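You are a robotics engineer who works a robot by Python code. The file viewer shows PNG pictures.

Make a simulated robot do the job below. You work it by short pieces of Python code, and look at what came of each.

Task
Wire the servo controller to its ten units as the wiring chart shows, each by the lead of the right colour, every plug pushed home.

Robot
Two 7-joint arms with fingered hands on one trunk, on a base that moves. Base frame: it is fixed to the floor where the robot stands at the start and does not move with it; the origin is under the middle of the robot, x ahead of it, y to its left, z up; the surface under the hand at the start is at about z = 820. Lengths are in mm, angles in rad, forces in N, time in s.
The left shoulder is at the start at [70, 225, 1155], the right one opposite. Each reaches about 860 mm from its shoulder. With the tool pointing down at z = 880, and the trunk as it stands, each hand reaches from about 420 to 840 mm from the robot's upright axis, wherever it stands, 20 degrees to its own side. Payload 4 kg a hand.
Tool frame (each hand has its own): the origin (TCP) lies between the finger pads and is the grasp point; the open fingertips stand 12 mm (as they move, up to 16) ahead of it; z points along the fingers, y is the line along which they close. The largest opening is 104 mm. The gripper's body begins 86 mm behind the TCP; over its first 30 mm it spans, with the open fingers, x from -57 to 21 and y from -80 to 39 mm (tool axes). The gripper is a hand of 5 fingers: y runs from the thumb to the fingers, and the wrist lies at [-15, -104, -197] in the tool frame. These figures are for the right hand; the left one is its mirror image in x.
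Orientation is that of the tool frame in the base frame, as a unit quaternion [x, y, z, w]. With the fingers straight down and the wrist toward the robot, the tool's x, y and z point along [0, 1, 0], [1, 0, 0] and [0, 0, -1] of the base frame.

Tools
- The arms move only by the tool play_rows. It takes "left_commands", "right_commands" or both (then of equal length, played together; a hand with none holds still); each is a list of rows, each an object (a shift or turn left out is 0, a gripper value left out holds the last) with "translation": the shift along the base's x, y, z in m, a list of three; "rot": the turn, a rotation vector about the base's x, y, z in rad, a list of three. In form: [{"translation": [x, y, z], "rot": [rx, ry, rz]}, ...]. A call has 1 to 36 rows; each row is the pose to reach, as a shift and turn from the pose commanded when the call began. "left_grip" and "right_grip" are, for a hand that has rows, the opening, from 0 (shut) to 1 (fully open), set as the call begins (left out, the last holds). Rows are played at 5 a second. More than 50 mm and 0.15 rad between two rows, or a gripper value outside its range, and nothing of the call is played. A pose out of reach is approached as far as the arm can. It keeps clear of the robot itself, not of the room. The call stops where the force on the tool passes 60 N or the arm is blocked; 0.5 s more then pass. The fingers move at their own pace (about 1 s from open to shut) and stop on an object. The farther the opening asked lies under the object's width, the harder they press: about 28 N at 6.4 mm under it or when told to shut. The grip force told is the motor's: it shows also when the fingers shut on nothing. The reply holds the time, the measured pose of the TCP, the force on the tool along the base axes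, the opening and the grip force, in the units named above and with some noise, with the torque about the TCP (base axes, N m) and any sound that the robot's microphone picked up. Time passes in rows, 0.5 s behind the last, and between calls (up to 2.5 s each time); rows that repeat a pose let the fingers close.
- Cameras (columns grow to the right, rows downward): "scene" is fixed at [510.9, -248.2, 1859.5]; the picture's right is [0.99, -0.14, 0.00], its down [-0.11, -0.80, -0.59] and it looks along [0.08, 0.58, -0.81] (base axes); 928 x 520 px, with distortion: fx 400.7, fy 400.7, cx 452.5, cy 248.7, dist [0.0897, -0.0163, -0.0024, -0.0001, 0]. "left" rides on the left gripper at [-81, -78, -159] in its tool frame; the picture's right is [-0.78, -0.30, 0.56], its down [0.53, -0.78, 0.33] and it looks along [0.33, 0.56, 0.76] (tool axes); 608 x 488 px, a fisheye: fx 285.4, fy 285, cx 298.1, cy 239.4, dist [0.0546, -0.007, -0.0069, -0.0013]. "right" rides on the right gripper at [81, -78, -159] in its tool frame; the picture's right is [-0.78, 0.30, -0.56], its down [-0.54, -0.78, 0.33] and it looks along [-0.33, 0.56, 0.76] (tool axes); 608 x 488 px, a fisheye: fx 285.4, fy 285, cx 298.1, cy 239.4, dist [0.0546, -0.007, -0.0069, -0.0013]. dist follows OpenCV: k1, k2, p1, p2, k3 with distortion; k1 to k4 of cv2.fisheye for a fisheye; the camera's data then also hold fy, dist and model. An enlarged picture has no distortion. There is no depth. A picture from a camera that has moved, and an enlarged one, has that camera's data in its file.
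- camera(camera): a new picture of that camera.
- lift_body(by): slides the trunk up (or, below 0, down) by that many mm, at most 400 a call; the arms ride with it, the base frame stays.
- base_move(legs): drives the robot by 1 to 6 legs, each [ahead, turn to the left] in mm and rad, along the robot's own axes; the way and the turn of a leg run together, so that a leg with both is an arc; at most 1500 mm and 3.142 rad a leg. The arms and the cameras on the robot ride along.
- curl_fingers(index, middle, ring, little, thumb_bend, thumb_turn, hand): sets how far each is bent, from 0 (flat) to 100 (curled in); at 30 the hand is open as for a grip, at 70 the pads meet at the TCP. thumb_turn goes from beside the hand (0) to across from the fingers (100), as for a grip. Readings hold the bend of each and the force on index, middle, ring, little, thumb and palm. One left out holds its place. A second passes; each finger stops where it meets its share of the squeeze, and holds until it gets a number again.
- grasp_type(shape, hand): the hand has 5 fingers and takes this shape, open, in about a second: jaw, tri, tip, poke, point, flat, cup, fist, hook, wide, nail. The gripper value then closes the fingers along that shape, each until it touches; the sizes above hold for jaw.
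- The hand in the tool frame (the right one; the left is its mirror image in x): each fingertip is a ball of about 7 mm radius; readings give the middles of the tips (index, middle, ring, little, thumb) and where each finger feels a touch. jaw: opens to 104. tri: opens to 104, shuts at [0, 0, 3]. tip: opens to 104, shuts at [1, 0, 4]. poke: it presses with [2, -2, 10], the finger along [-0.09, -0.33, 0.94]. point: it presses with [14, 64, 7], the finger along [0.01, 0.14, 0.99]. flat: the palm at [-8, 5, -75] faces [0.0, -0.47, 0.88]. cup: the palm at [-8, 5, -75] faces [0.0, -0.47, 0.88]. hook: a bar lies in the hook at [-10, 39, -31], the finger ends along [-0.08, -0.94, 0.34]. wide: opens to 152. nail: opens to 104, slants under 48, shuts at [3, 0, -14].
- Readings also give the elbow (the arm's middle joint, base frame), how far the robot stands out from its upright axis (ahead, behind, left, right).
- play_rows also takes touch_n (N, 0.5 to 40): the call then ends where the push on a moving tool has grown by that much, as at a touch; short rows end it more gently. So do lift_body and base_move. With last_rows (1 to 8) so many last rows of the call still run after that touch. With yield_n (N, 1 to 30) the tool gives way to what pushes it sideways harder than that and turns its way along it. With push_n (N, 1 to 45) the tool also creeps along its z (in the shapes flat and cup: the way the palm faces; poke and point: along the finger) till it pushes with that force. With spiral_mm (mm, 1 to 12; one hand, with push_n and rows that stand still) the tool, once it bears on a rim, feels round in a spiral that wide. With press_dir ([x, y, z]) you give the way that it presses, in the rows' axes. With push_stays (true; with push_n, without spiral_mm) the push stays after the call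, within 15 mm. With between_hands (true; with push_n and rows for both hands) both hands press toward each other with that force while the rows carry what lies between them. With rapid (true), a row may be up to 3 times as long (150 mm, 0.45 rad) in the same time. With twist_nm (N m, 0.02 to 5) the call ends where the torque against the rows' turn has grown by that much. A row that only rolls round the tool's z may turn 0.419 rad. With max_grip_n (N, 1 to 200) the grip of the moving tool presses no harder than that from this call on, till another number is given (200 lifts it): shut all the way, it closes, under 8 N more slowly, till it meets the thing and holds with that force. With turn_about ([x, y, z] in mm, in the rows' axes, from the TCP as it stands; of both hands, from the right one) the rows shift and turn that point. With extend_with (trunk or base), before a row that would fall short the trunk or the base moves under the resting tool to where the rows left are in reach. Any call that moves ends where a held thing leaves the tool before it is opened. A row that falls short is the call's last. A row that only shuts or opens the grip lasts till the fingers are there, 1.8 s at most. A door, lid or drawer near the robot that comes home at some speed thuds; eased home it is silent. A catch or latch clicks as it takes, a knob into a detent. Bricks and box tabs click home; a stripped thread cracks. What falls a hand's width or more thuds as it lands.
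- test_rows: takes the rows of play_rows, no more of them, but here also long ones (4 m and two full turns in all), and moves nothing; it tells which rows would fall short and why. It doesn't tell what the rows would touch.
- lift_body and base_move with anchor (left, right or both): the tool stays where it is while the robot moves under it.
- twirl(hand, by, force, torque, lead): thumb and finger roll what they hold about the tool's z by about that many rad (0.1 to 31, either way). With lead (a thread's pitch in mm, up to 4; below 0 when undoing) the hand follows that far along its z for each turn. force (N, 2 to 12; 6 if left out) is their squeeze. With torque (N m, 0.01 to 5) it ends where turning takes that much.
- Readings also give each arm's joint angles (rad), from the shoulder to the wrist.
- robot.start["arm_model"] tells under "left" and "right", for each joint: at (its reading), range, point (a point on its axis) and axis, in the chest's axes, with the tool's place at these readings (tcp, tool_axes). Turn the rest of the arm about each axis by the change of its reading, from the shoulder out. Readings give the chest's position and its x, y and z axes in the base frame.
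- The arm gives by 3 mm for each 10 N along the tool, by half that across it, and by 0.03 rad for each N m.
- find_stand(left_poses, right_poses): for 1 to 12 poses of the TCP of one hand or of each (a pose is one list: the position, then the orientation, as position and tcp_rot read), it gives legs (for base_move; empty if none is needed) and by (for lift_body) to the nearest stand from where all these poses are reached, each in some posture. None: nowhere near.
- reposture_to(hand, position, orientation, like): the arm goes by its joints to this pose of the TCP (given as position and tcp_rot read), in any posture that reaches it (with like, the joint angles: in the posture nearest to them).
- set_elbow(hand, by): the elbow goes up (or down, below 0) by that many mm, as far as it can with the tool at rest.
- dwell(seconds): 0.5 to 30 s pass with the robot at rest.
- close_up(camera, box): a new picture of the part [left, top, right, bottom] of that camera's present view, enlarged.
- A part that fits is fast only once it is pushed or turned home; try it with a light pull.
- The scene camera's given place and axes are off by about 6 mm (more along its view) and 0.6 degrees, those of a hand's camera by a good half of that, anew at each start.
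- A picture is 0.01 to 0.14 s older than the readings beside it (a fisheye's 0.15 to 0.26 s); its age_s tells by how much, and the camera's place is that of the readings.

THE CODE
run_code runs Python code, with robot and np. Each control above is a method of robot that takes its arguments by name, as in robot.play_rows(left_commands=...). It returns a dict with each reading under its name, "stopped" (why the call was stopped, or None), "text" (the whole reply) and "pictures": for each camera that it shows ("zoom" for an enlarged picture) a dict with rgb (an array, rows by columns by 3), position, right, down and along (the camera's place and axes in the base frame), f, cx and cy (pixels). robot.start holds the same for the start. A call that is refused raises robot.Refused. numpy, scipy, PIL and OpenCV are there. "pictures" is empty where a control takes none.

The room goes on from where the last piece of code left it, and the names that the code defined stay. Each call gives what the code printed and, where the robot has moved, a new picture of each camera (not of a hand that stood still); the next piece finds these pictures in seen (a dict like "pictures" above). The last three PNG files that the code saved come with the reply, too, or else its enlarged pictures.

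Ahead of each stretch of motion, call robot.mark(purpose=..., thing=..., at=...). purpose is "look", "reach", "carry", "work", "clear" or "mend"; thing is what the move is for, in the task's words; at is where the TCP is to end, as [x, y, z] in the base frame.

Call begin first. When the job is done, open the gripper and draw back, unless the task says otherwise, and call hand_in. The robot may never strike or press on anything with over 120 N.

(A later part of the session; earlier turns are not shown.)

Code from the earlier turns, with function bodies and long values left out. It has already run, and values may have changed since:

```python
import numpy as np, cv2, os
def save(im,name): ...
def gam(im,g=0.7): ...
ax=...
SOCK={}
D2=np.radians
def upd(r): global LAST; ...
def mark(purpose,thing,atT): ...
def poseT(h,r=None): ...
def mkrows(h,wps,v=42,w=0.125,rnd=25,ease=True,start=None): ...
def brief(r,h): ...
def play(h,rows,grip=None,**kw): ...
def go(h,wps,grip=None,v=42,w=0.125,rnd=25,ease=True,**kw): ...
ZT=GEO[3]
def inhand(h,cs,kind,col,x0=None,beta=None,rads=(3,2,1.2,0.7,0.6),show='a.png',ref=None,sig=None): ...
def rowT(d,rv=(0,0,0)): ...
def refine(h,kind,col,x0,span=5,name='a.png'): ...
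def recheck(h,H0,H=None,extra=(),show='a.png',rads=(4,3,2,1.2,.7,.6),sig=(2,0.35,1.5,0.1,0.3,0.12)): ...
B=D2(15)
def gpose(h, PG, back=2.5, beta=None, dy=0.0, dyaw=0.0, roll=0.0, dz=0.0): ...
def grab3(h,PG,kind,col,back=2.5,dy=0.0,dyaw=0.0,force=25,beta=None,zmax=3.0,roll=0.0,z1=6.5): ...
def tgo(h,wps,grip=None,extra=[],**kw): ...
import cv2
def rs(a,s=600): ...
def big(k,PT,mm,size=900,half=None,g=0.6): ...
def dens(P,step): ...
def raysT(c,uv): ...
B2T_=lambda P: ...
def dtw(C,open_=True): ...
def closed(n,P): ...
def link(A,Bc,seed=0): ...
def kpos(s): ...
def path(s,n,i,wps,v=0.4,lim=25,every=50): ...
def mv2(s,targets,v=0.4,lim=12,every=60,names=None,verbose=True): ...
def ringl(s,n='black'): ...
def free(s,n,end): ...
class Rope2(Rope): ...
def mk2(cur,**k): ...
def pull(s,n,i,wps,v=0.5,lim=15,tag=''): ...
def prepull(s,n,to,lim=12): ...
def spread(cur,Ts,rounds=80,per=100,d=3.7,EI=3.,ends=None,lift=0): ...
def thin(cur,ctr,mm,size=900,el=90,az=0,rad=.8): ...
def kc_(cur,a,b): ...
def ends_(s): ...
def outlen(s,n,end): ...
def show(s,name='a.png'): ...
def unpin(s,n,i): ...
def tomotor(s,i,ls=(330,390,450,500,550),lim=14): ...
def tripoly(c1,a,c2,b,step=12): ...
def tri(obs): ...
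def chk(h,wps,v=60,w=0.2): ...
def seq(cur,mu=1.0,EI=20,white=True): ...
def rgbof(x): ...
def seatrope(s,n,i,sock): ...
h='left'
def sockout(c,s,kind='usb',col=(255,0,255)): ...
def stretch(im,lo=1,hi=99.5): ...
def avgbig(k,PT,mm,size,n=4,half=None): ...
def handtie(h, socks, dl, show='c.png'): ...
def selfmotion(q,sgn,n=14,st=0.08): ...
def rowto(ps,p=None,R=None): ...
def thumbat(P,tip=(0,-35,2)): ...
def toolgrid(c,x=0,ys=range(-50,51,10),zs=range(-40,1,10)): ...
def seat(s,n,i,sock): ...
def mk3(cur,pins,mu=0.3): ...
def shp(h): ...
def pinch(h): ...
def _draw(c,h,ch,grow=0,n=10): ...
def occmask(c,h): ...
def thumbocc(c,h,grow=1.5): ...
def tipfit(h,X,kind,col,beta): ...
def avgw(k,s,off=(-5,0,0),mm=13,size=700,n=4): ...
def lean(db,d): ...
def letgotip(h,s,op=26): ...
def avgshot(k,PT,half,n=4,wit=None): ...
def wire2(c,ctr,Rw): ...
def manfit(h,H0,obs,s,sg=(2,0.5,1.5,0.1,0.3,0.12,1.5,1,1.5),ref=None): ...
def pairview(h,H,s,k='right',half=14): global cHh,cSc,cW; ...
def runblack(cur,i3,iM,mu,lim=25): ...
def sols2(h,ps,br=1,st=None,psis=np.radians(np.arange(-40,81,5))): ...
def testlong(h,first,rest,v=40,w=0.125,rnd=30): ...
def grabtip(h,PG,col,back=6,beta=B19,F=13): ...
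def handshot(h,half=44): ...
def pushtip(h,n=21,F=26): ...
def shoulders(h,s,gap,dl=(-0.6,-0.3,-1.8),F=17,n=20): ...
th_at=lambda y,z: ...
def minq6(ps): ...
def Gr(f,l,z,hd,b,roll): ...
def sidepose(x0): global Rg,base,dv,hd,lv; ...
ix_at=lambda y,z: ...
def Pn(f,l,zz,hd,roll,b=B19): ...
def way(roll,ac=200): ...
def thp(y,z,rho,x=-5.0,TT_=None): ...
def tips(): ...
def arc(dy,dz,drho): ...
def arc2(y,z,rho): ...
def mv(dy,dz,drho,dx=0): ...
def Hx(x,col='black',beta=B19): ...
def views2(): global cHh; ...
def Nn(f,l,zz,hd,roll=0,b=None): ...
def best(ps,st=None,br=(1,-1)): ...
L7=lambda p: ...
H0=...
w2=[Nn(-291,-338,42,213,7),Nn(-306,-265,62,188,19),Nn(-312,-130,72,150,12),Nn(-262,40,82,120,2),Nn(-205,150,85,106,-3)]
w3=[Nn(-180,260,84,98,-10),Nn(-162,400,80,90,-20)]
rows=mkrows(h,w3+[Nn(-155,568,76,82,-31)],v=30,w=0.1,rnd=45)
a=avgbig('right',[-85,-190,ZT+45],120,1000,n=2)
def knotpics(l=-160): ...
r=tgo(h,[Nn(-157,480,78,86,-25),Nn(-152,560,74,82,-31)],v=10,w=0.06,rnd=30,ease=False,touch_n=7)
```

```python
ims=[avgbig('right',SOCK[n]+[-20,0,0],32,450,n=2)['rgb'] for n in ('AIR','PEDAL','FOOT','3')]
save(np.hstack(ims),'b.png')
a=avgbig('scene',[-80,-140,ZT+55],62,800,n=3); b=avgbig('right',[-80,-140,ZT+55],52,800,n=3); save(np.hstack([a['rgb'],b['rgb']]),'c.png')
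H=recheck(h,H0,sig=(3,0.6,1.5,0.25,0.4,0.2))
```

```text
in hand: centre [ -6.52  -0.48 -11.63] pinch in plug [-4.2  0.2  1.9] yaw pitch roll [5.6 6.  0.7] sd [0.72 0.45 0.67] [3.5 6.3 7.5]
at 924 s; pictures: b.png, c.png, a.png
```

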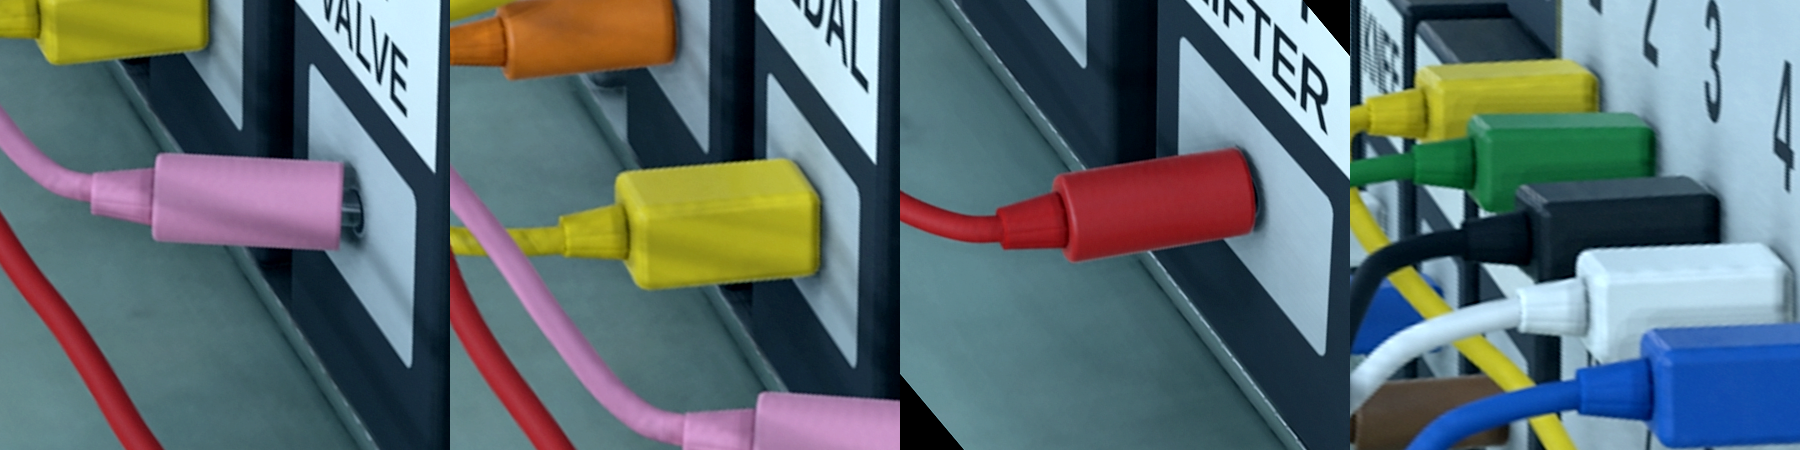

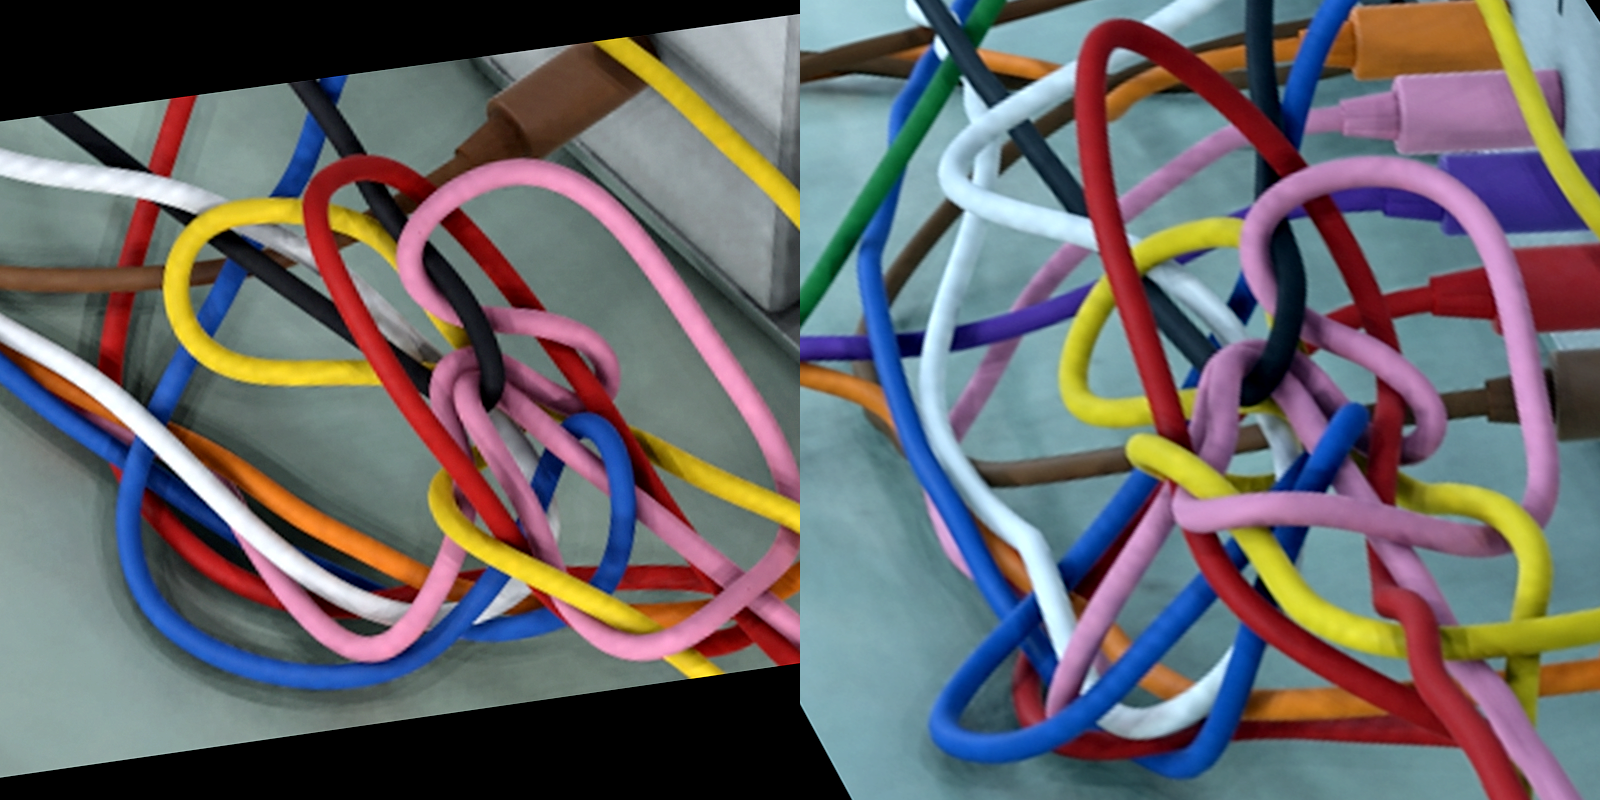

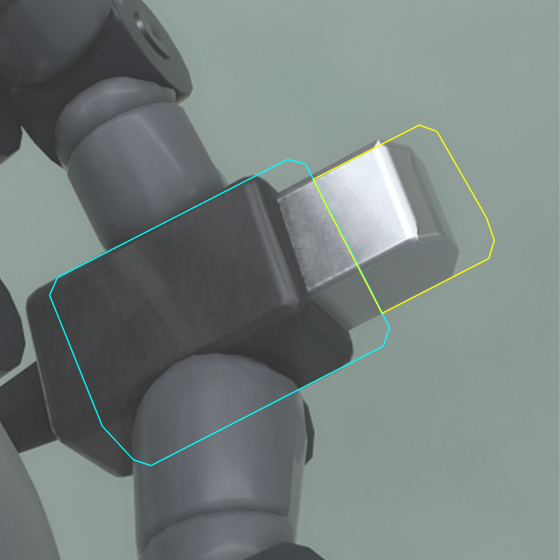

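```python
r=upd(robot.dwell(seconds=1.0)); brief(r,h)
ims=[avgbig('right',SOCK[n]+[-20,0,0],32,450,n=2)['rgb'] for n in ('AIR','3')]
save(np.hstack(ims),'b.png')
cA=big('scene',[-80,-160,ZT+55],75,1000); cB=big('right',[-80,-160,ZT+55],62,1000); save(np.hstack([cA['rgb'],cB['rgb']]),'c.png')
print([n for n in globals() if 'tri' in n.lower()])
```

```text
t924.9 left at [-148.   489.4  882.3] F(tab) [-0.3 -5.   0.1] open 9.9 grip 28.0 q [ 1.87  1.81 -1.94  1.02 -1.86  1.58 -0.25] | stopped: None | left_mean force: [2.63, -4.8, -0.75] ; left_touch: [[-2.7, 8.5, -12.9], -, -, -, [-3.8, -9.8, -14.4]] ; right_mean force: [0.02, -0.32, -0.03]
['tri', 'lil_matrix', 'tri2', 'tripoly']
at 931 s; pictures: scene, b.png, c.png
```

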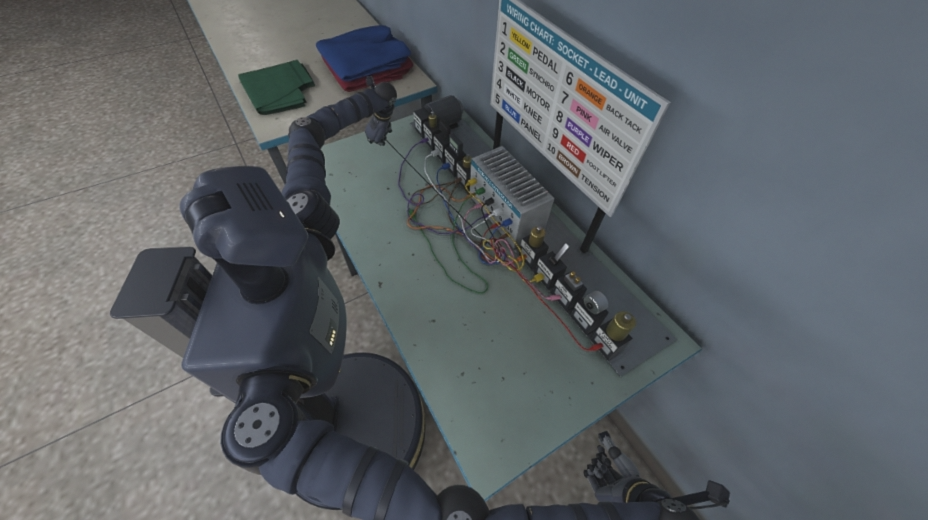

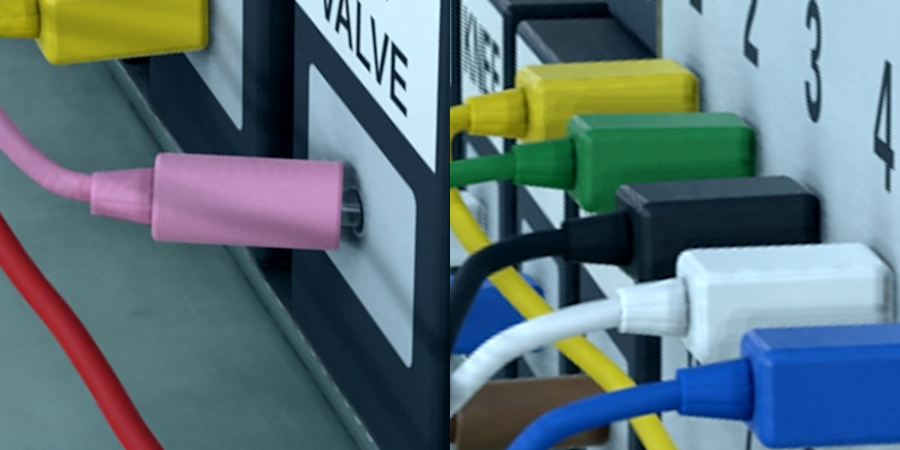

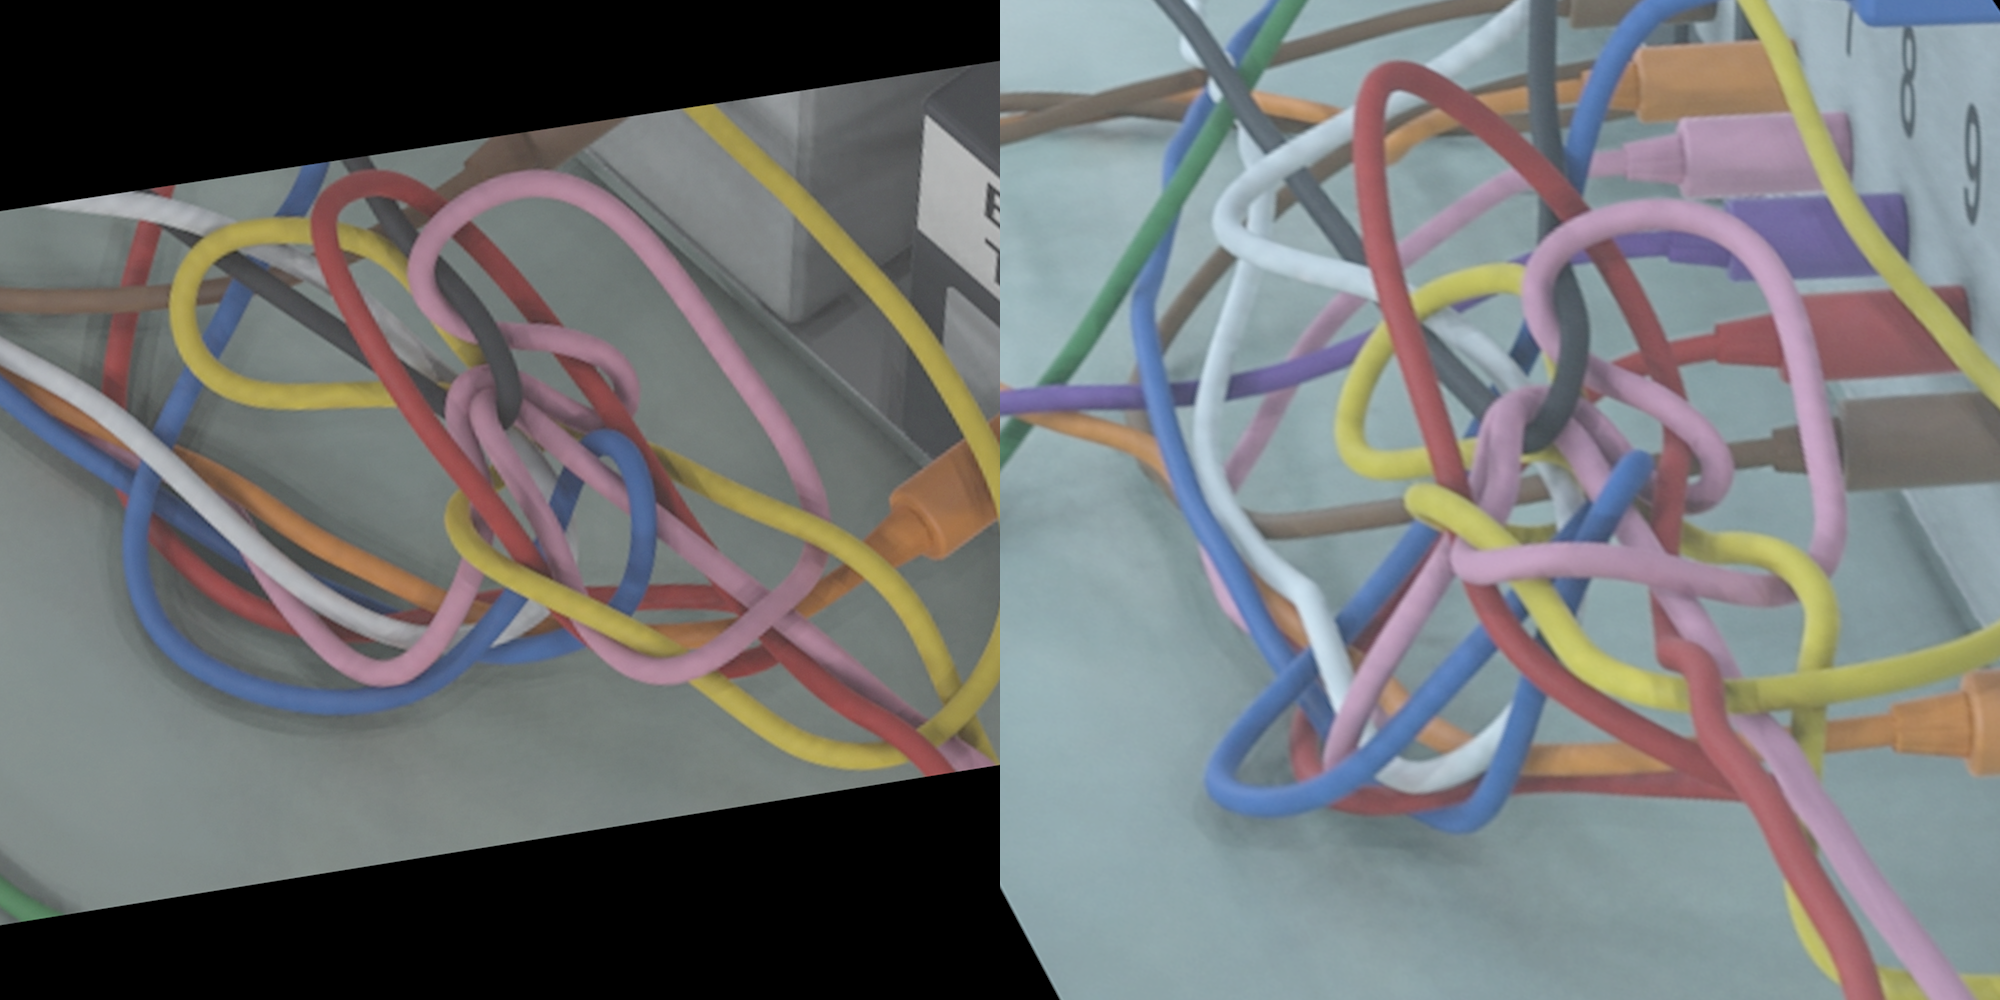

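```python
r=tgo(h,[Nn(-150,560,74,82,-31)],v=2.5,w=0.03,ease=False,touch_n=5); print(r['left_fingertips'][0],r['left_fingertips'][4],r['left_finger forces'])
def st3():
    a=big('right',SOCK['AIR']+[-20,0,0],32,600); b=big('scene',[-80,-140,ZT+55],75,600); save(np.hstack([a['rgb'],b['rgb'],rs(gam(handshot(h)['rgb']),600)]),'a.png')
st3()
```

```text
t936.0 left at [-146.7  506.9  882.3] F(tab) [ 0.4 -8.6 -0.8] open 10.4 grip 28.2 q [ 1.86  1.8  -1.94  0.94 -1.84  1.53 -0.32] | stopped: stopped in row 10 (left hand): the force on the tool changed by as much as was asked; the commanded pose now lies on the row's line, as far along as the tool got | left_touch: [[-1.0, 7.1, -10.8], -, -, -, [-2.3, -10.5, -14.3]] ; left joints allow a turn about the tool's z of: [1.745, -0.698] ; stopped in row 10 (left hand): the force on the tool changed by as much as was asked; the commanded pose now lies on the row's line, as far along as the tool got
[-3.1, 12.0, -13.1] [-1.1, -14.5, -15.6] [24.6, 0.1, 0.0, 0.0, 28.2, 0.1]
at 939 s; pictures: scene, left, a.png
```

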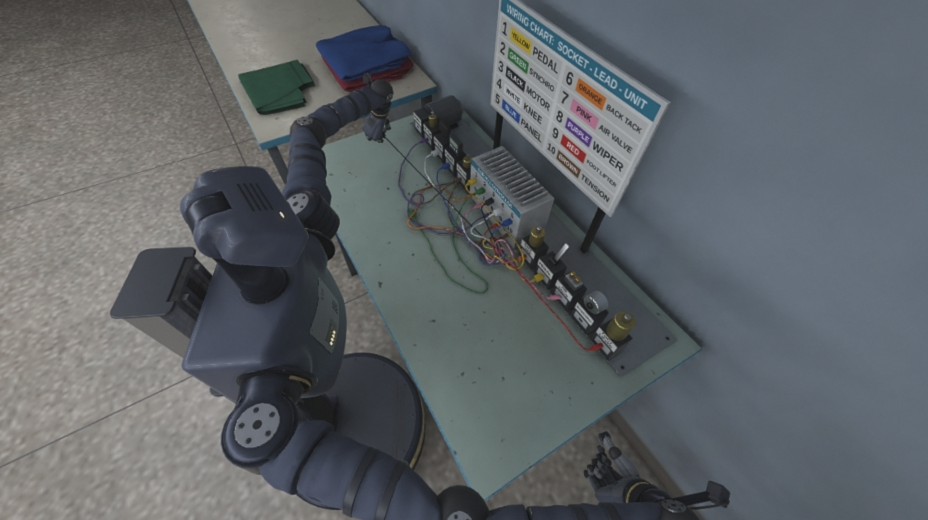

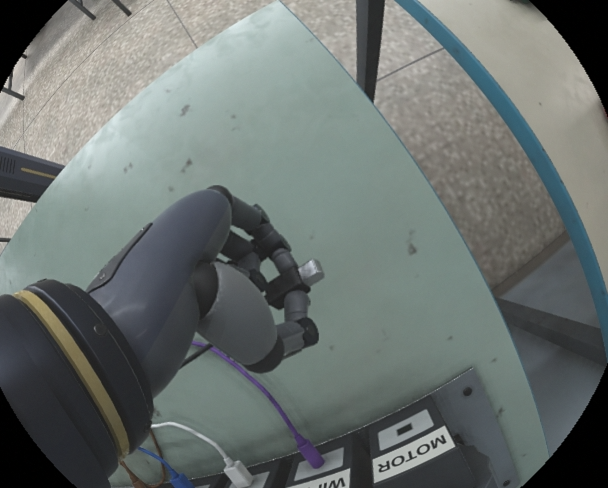

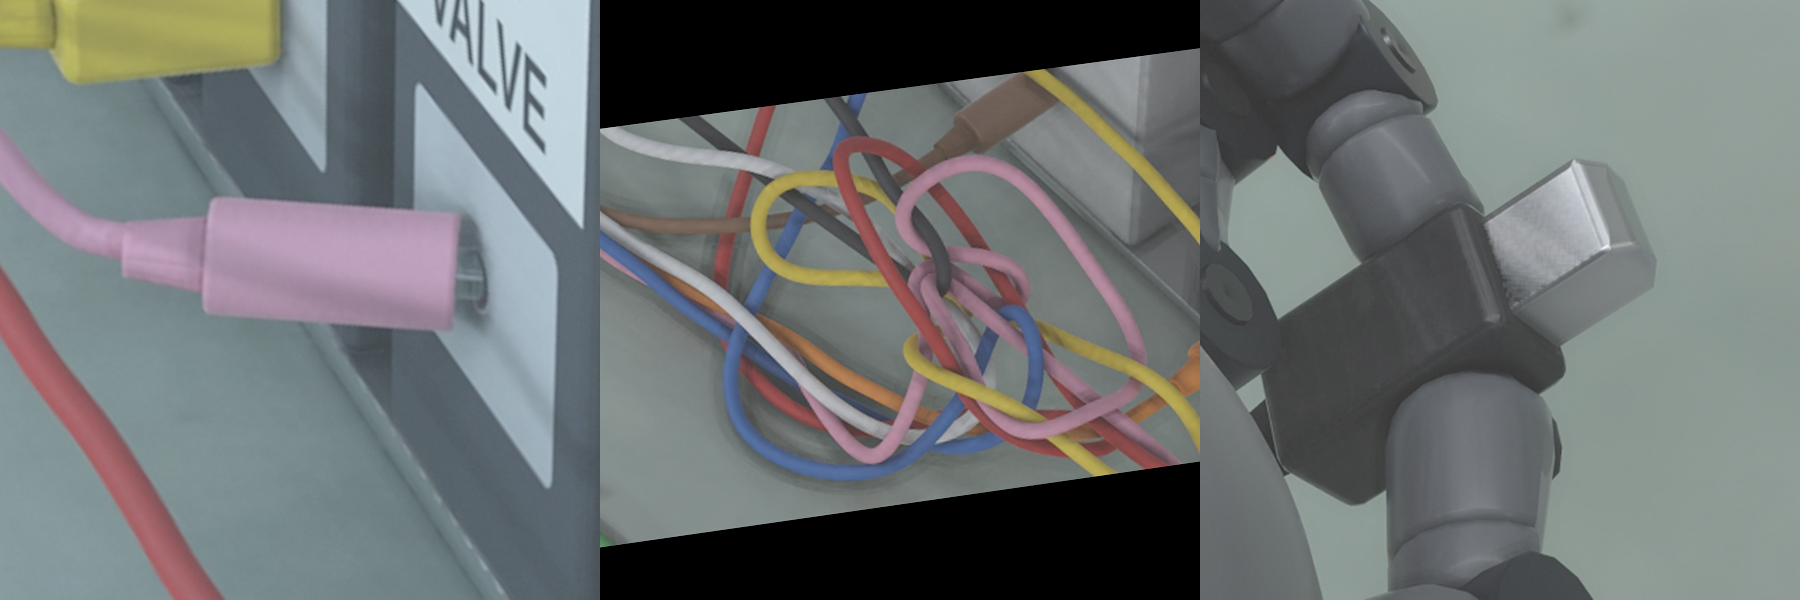

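```python
mark('mend','black plug: grip it anew',Nn(-160,455,9,86,0)[0])
r=tgo(h,[Nn(-152,478,62,84,-20),Nn(-160,458,26,86,-3),Nn(-160,455,18,86,0)],v=13,w=0.07,rnd=15)
cH=handshot(h,50); ims=[]
for x0 in ([2,-0.8,-12,0,D2(-15),0],[0,-0.8,-11,0,D2(-25),0]):
    H=inhand(h,[cH],'usb','black',np.array(x0,float),beta=B,sig=[4,0.7,3,0.25,0.4,0.25],rads=(4,3,2,1.2,.7,.6),show=None); ims.append(H['ims'][0])
save(np.hstack(ims),'a.png'); knotpics(-150)
```

```text
t942.2 left at [-163.1  455.8  820.8] F(tab) [0.8 0.6 0.2] open 10.7 grip 12.7 q [ 1.41  1.4  -2.15  0.65 -1.44  1.63 -0.31] | stopped: None | left_touch: [[-1.7, 6.2, -11.2], -, -, -, [-2.6, -11.6, -13.0]] ; left joints allow a turn about the tool's z of: [4.189, -0.349]
in hand: centre [  0.91  -1.75 -10.71] pinch in plug [ 3.2 -1.1  3.8] yaw pitch roll [ 7.4 -6.1 -0.2] sd [0.31 0.27 0.5 ] [0.6 1.2 1.9]
in hand: centre [  0.92  -1.75 -10.7 ] pinch in plug [ 3.2 -1.1  3.8] yaw pitch roll [ 7.4 -6.1 -0.2] sd [0.31 0.27 0.5 ] [0.6 1.2 1.9]
at 942 s; pictures: scene, left, a.png, b.png
```

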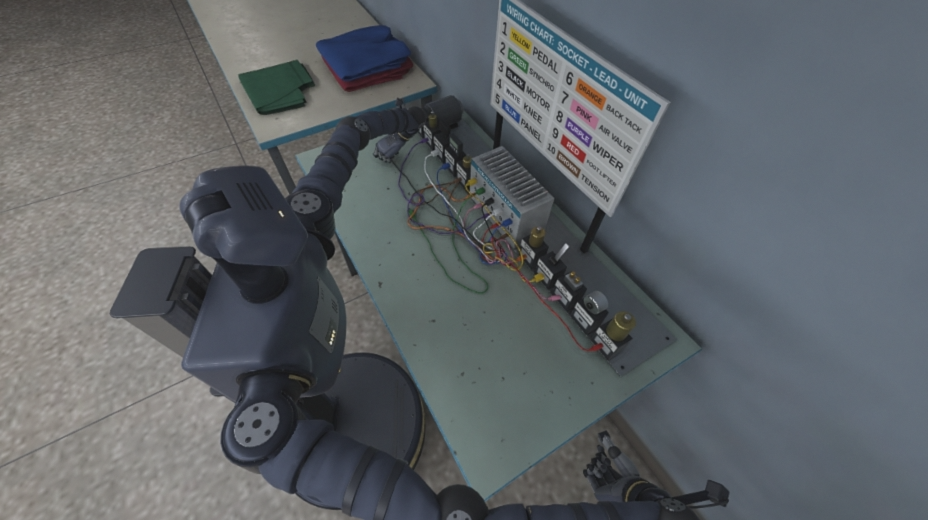

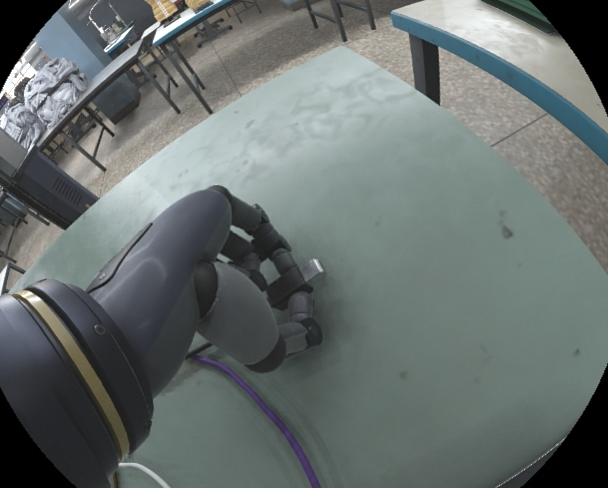

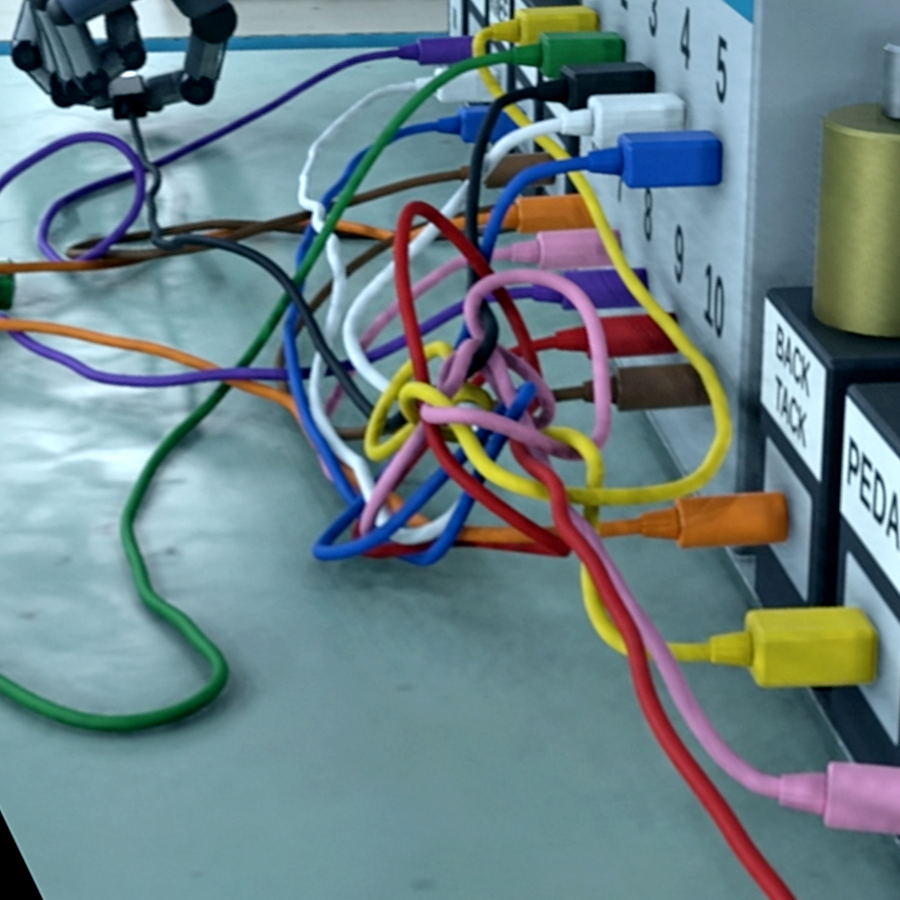

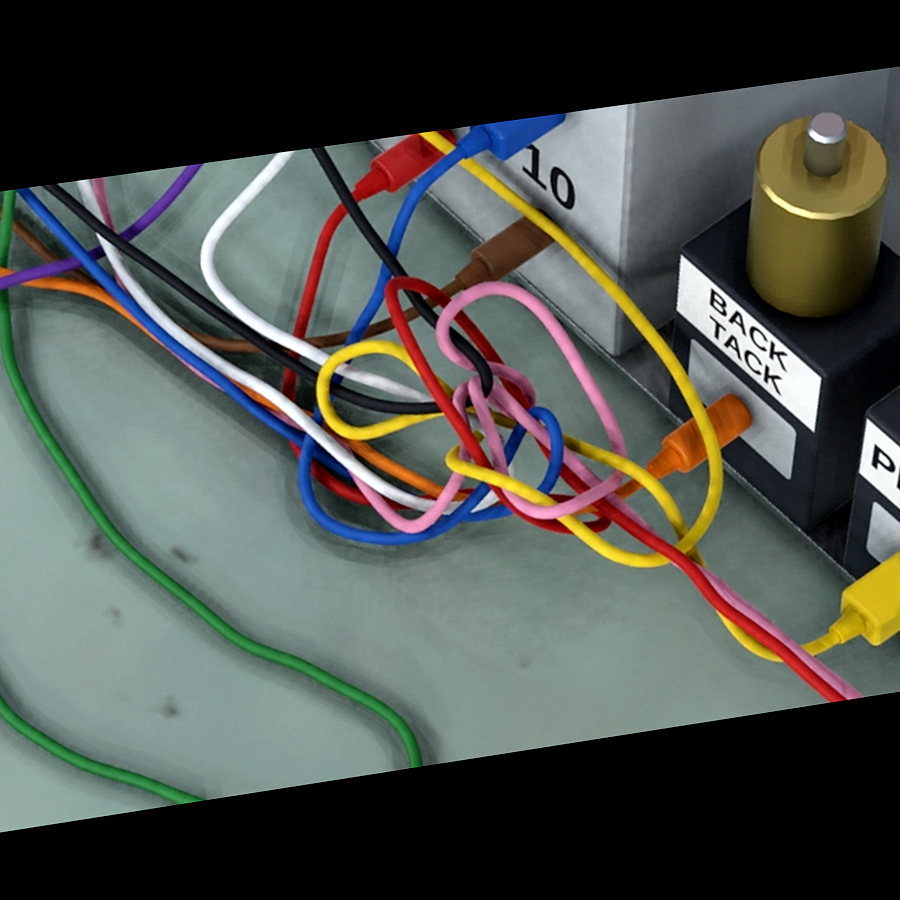

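```python
p,R=poseT(h)
r=go(h,[(p+[0,0,-4],R),(p+[0,0,-13],R)],v=2.5,w=0.04,ease=False,touch_n=2.5)
p,R=poseT(h); ctr=p+R@H['c']; hdp=np.arctan2(*(R@H['R'])[[1,0],0]); print(ctr,np.degrees(hdp))
dvp=np.array([np.cos(hdp),np.sin(hdp),0])
r=play(h,[rowT([0,0,0.5]),rowT([0,0,1.5]),rowT(-3*dvp+[0,0,3],[0,0,0.03]),rowT(-7*dvp+[0,0,4],[0,0,0.07]),rowT(-9*dvp+[0,0,4],[0,0,0.09])],grip=24/104)
PG=refine(h,'usb','black',np.r_[ctr[:2],ZT+6,hdp],span=6)
```

```text
t943.8 left at [-163.2  457.3  813.3] F(tab) [-0.3  0.5  0.4] open 10.7 grip 16.5 q [ 1.37  1.38 -2.15  0.62 -1.41  1.61 -0.32] | stopped: stopped in row 5 (left hand): the force on the tool changed by as much as was asked; the commanded pose now lies on the row's line, as far along as the tool got | left_touch: [[-2.6, 5.9, -10.6], -, -, -, [-3.3, -10.6, -14.3]] ; left joints allow a turn about the tool's z of: [4.014, -0.175] ; stopped in row 5 (left hand): the force on the tool changed by as much as was asked; the commanded pose now lies on the row's line, as far along as the tool got
[-161.736  453.554  823.396] 92.89302198428952
t945.9 left at [-161.9  449.2  819.9] F(tab) [ 0.4 -0.2  0.7] open 23.4 grip 0.1 q [ 1.36  1.35 -2.14  0.57 -1.36  1.66 -0.27] | stopped: None | left joints allow a turn about the tool's z of: [2.967, -0.175]
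black score 0.43 [-161.7  451.2  824.8] hd 94.6 pitch 0.5 roll 0.5
in tool [-3.4  0.1 -4.7]
at 946 s; pictures: scene, left, a.png
```

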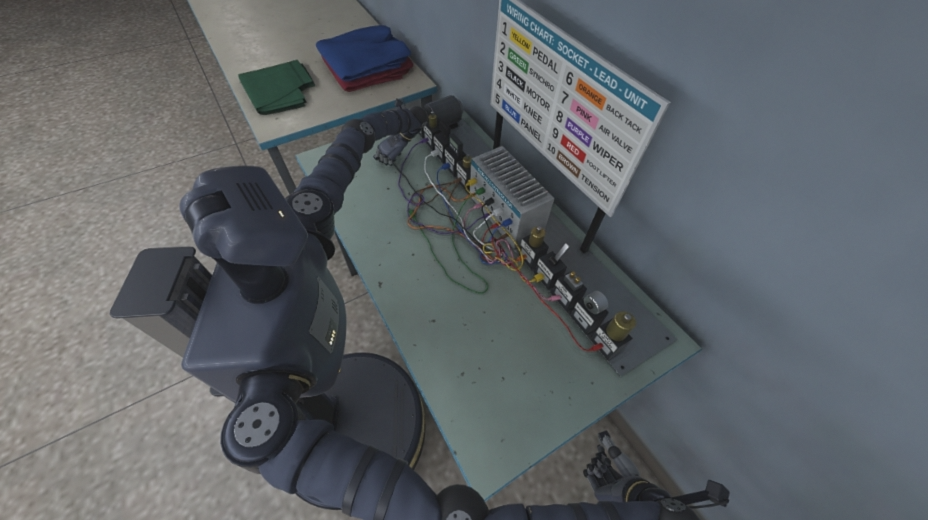

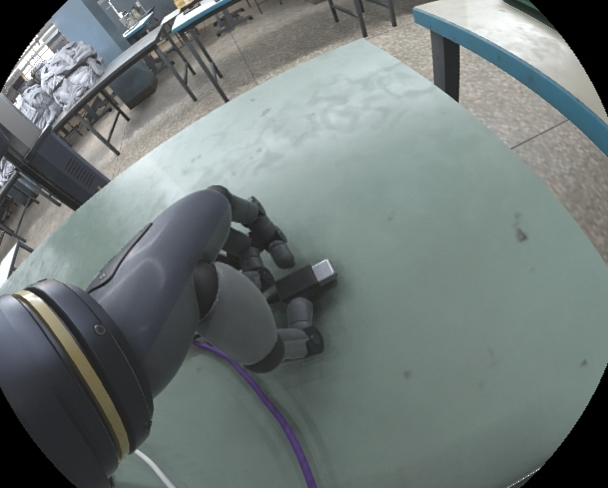

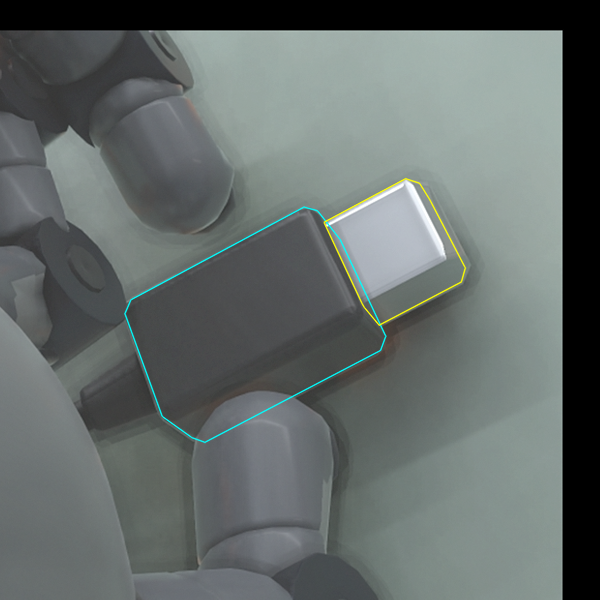

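```python
cA=avgbig('scene',[-78,-150,ZT+55],62,1000,n=4); cB=avgbig('right',[-78,-150,ZT+55],56,1000,n=4)
def grid(im):
    im=im.copy()
    for k in range(100,1000,100):
        cv2.line(im,(k,0),(k,10),(255,255,0),1); cv2.putText(im,str(k),(k+2,22),0,0.45,(255,255,0),1); cv2.line(im,(0,k),(10,k),(255,255,0),1); cv2.putText(im,str(k),(12,k+4),0,0.45,(255,255,0),1)
    return im
save(grid(cA['rgb']),'a.png'); save(grid(cB['rgb']),'b.png')
```

```text
at 946 s; pictures: a.png, b.png
```

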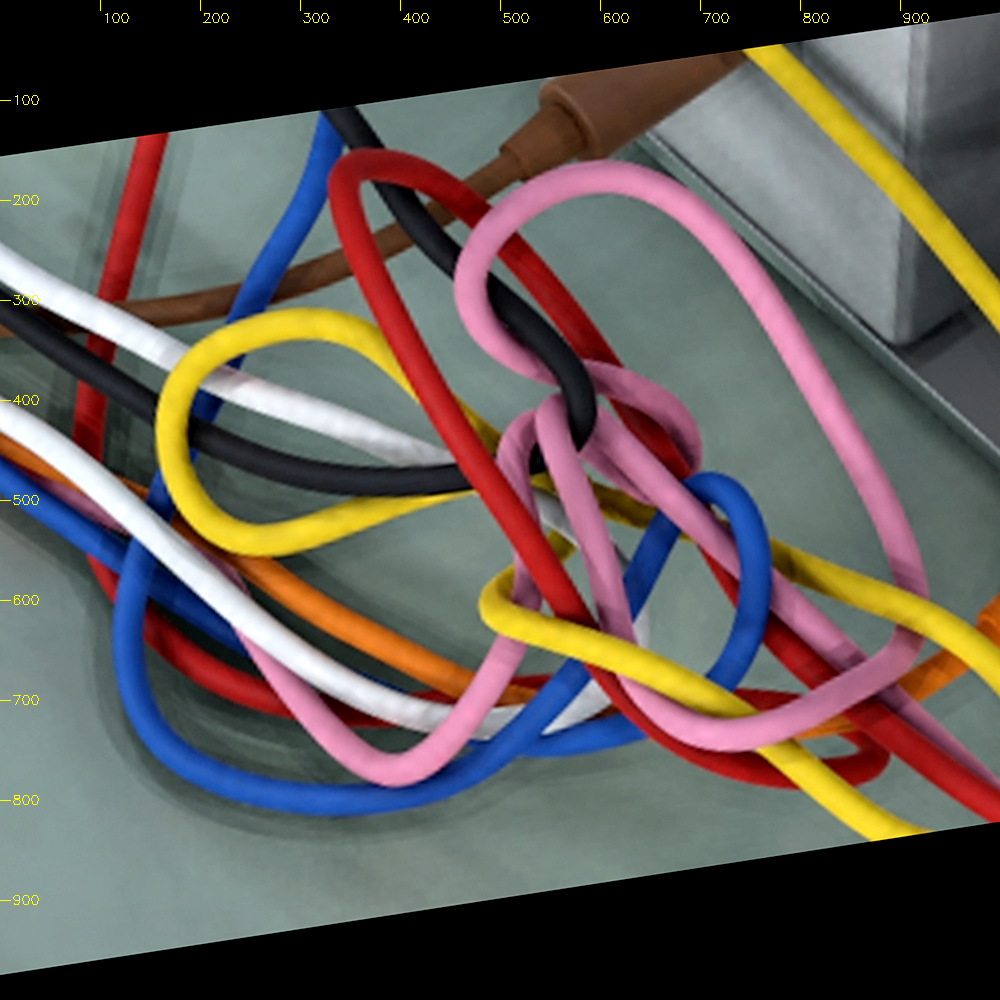

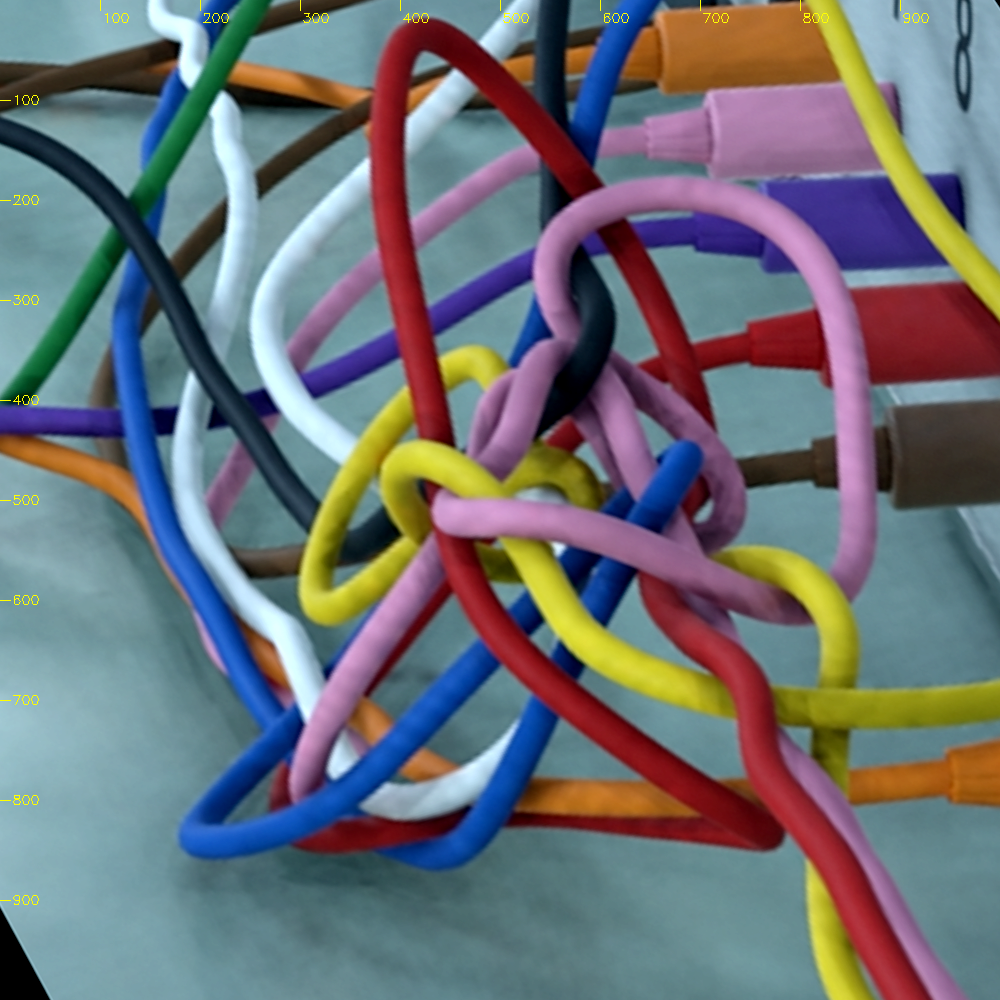

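```python
def tri3(a,b,step=14):
    a=dens(np.array(a,float),step); b=dens(np.array(b,float),3); d1=raysT(cA,a)[:,None]; d2=raysT(cB,b)[None]; o1=B2T_(cA['position']); o2=B2T_(cB['position']); w=o2-o1
    c=(d1*d2).sum(-1); t1=((d1@w)-c*(d2@w))/(1-c*c); t2=(c*(d1@w)-(d2@w))/(1-c*c); P1=o1+d1*t1[...,None]; P2=o2+d2*t2[...,None]; e=np.linalg.norm(P1-P2,axis=-1)
    j=dtw(np.minimum(e,10)**2); i=np.arange(len(a)); return np.c_[(P1+P2)[i,j]/2-[0,0,ZT],e[i,j]]
KN={}
KN['pink']=tri3([(1000,800),(900,705),(800,615),(700,520),(620,450),(590,420),(565,400),(548,412),(560,460),(590,550),(620,640),(640,700),(680,730),(730,740),(800,715),(880,670),(915,620),(905,550),(860,430),(790,300),(720,215),(620,175),(540,185),(480,240),(470,300),(510,355),(560,372),(620,380),(680,420),(690,460),(650,495),(600,460),(570,420),(530,420),(515,460),(525,540),(525,620),(490,700),(440,755),(390,770)],
 [(850,840),(780,735),(720,630),(680,550),(640,480),(615,400),(590,365),(560,348),(540,365),(515,430),(490,470),(445,505),(470,520),(560,525),(660,560),(760,605),(820,605),(855,560),(860,450),(845,330),(810,245),(740,200),(660,192),(575,220),(548,280),(570,335),(620,375),(690,420),(730,480),(725,530),(700,540),(640,500),(600,440),(570,390),(520,380),(490,410),(475,450),(440,550),(370,660),(320,740),(305,795)])
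KN['black']=tri3([(335,110),(400,205),(480,290),(550,345),(582,400),(570,440),(520,465),(440,480),(330,475),(220,445),(100,380),(0,315)],[(550,0),(555,150),(560,230),(595,290),(600,340),(570,390),(480,470),(400,520),(350,545),(310,520),(230,410),(170,290),(120,200)])
KN['red']=tri3([(1000,805),(900,735),(800,660),(720,560),(670,450),(590,340),(500,235),(430,175),(370,165),(342,195),(380,310),(460,440),(540,570),(610,680),(680,755),(780,778),(860,770),(880,745)],[(920,990),(830,860),(770,770),(750,700),(700,650),(655,600),(660,560),(700,480),(690,390),(630,250),(540,120),(450,45),(415,35),(390,120),(395,250),(430,420),(460,570),(510,660),(620,750),(770,835)])
KN['yel']=tri3([(900,840),(790,760),(690,690),(590,645),(510,620),(495,595),(530,565),(570,535)],[(1000,700),(850,712),(700,690),(600,655),(550,590),(500,500),(440,458),(400,470),(400,510),(450,550)])
for k,v in KN.items(): print(k); print(v[::3].round(0).astype(int).tolist())
import matplotlib; matplotlib.use('Agg'); import matplotlib.pyplot as plt
fig,ax=plt.subplots(1,3,figsize=(18,7))
for k,c_ in (('pink','hotpink'),('black','k'),('red','r'),('yel','gold')):
    v=KN[k]; ax[0].plot(-v[:,1],v[:,0],c=c_,lw=5); ax[1].plot(-v[:,1],v[:,2],c=c_,lw=5); ax[2].plot(v[:,0],v[:,2],c=c_,lw=5)
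for a_,t in zip(ax,('top: -l vs f','front: -l vs z','side: f vs z')): a_.set_aspect('equal'); a_.grid(); a_.set_title(t)
plt.tight_layout(); plt.savefig('a.png',dpi=90); plt.close()
```

```text
pink
[[-84, -245, 102, 1], [-83, -239, 100, 1], [-82, -233, 98, 0], [-81, -227, 96, 0], [-81, -221, 94, 0], [-80, -214, 92, 0], [-79, -208, 90, 0], [-78, -201, 88, 0], [-77, -195, 86, 0], [-76, -188, 84, 0], [-75, -182, 82, 1], [-74, -175, 80, 1], [-73, -169, 78, 0], [-72, -162, 76, 1], [-72, -155, 74, 1], [-74, -155, 72, 0], [-76, -159, 70, 0], [-78, -164, 68, 0], [-80, -168, 67, 0], [-82, -174, 66, 0], [-85, -180, 67, 0], [-88, -185, 67, 0], [-90, -191, 67, 2], [-89, -196, 68, 2], [-86, -201, 69, 4], [-82, -204, 69, 4], [-77, -205, 69, 3], [-72, -205, 68, 2], [-67, -205, 66, 0], [-61, -204, 63, 2], [-56, -199, 60, 4], [-50, -193, 57, 4], [-45, -186, 56, 2], [-43, -182, 58, 0], [-42, -178, 62, 0], [-41, -174, 65, 0], [-41, -170, 69, 0], [-41, -166, 72, 0], [-41, -162, 75, 0], [-41, -158, 79, 0], [-42, -154, 82, 0], [-43, -150, 84, 0], [-47, -146, 86, 1], [-50, -142, 88, 2], [-54, -138, 88, 3], [-59, -135, 87, 4], [-63, -134, 85, 4], [-67, -133, 82, 4], [-69, -133, 76, 2], [-69, -135, 71, 0], [-67, -139, 68, 2], [-64, -142, 66, 4], [-60, -146, 64, 4], [-56, -149, 61, 3], [-54, -152, 58, 2], [-53, -156, 55, 0], [-56, -160, 53, 1], [-62, -162, 55, 1], [-65, -159, 58, 2], [-67, -155, 62, 1], [-68, -152, 65, 0], [-73, -150, 68, 2], [-78, -154, 69, 2], [-81, -158, 67, 2], [-83, -161, 63, 1], [-85, -164, 59, 1], [-87, -166, 55, 2], [-90, -167, 51, 3], [-93, -167, 46, 4], [-96, -166, 41, 4], [-99, -163, 36, 5], [-101, -158, 30, 5]]
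black
[[-59, -95, 64, 2], [-60, -102, 64, 1], [-61, -108, 64, 0], [-62, -113, 63, 0], [-63, -120, 64, 0], [-64, -127, 66, 0], [-65, -134, 68, 0], [-65, -141, 70, 0], [-66, -148, 72, 1], [-68, -153, 72, 1], [-71, -156, 69, 0], [-74, -154, 65, 0], [-77, -150, 61, 0], [-80, -145, 57, 0], [-83, -140, 53, 0], [-85, -135, 50, 0], [-87, -129, 46, 0], [-88, -123, 43, 0], [-89, -116, 39, 0], [-91, -110, 37, 0], [-91, -103, 35, 0], [-92, -97, 33, 0], [-94, -91, 33, 0], [-95, -85, 33, 0], [-95, -79, 32, 0], [-95, -72, 30, 1]]
red
[[-67, -229, 64, 0], [-67, -223, 63, 0], [-67, -217, 62, 0], [-67, -211, 61, 0], [-68, -205, 60, 0], [-67, -199, 58, 1], [-67, -193, 57, 1], [-66, -187, 56, 0], [-65, -181, 56, 0], [-64, -175, 56, 0], [-62, -170, 56, 1], [-59, -165, 58, 2], [-58, -161, 61, 3], [-58, -157, 65, 4], [-59, -153, 69, 4], [-61, -149, 73, 3], [-62, -146, 77, 3], [-63, -142, 81, 2], [-65, -138, 85, 2], [-67, -135, 88, 1], [-69, -131, 92, 0], [-72, -128, 95, 1], [-76, -125, 98, 0], [-81, -127, 101, 3], [-87, -133, 104, 3], [-89, -137, 101, 2], [-89, -141, 97, 1], [-90, -145, 93, 0], [-90, -149, 91, 0], [-90, -153, 87, 0], [-89, -156, 83, 1], [-89, -160, 79, 0], [-88, -163, 75, 0], [-88, -167, 71, 0], [-87, -170, 67, 0], [-87, -174, 63, 0], [-87, -178, 59, 0], [-86, -182, 56, 1], [-85, -186, 53, 2], [-84, -191, 51, 2], [-81, -194, 49, 2], [-77, -198, 47, 1], [-73, -200, 45, 0], [-69, -203, 43, 1], [-64, -203, 41, 3]]
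yel
[[-89, -234, 84, 0], [-89, -228, 83, 0], [-89, -222, 81, 0], [-89, -216, 80, 0], [-89, -210, 79, 0], [-89, -204, 77, 0], [-89, -198, 76, 0], [-89, -193, 74, 0], [-90, -187, 72, 0], [-91, -181, 70, 0], [-92, -175, 68, 3], [-92, -169, 65, 4], [-90, -165, 65, 1], [-88, -167, 66, 4], [-86, -168, 68, 9]]
Traceback (most recent call last):
  File "code405", line 12, in <module>
    import matplotlib; matplotlib.use('Agg'); import matplotlib.pyplot as plt
    ^^^^^^^^^^^^^^^^^
ModuleNotFoundError: No module named 'matplotlib'
at 946 s; pictures: none, as the robot has not moved
```

```python
PGr=PG.copy(); tg,Rg=gpose(h,PGr,6,dyaw=D2(-3)); print(chk(h,[(tg+[0,0,-4],Rg)],v=4))
H0=grab3(h,PGr,'usb','black',back=6,force=25,dyaw=D2(-3))
H0=inhand(h,[handshot(h)],'usb','black',np.r_[-9.5,-0.8,-10.3,D2(2),0,0],beta=B,sig=[3,0.7,0.6,0.2,0.04,0.04],rads=(3,2,1.2,.7,.6),show='b.png')
```

```text
True
t947.6 left at [-160.2  443.2  812.7] F(tab) [ 0.8  0.7 -0.4] open 23.8 grip 0.0 q [ 1.33  1.34 -2.13  0.56 -1.33  1.66 -0.26] | stopped: stopped in row 6 (left hand): the force on the tool changed by as much as was asked; the commanded pose now lies on the row's line, as far along as the tool got | left_touch: [-, -, -, -, [1.1, -22.6, -8.1]] ; left joints allow a turn about the tool's z of: [2.967, -0.175] ; stopped in row 6 (left hand): the force on the tool changed by as much as was asked; the commanded pose now lies on the row's line, as far along as the tool got
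height over plan -0.3
t949.7 left at [-162.1  445.3  813.8] F(tab) [-0.2 -0.2  2.1] open 12.3 grip 25.0 q [ 1.32  1.34 -2.13  0.55 -1.33  1.66 -0.26] | stopped: None | left_mean force: [0.05, 0.28, 2.57] ; left_touch: [[0.3, 9.1, -8.7], -, -, -, [-1.1, -8.4, -10.0]] ; right_mean force: [0.06, 0.15, 0.19] ; left joints allow a turn about the tool's z of: [2.967, -0.175]
[-2.8, 13.4, -13.3] [-3.9, -14.5, -14.5] [21.3, 0.0, 0.0, 0.1, 19.4, 0.1]
black score 0.31 [-161.5  453.7  824.7] hd 95.1 pitch 0.9 roll 0.2
in hand: centre [-11.36  -0.14  -8.43] pinch in plug [-9.2  0.2  3.1] yaw pitch roll [3.8 0.4 0.1] sd [0.21 0.26 0.39] [0.6 0.9 1.7]
in hand: centre [-12.19  -1.09  -9.71] pinch in plug [-9.5  1.3  2. ] yaw pitch roll [ 4.6 -1.6 -0.7] sd [0.24 0.3  0.44] [0.7 1.3 2.2]
at 950 s; pictures: scene, left, a.png, b.png
```

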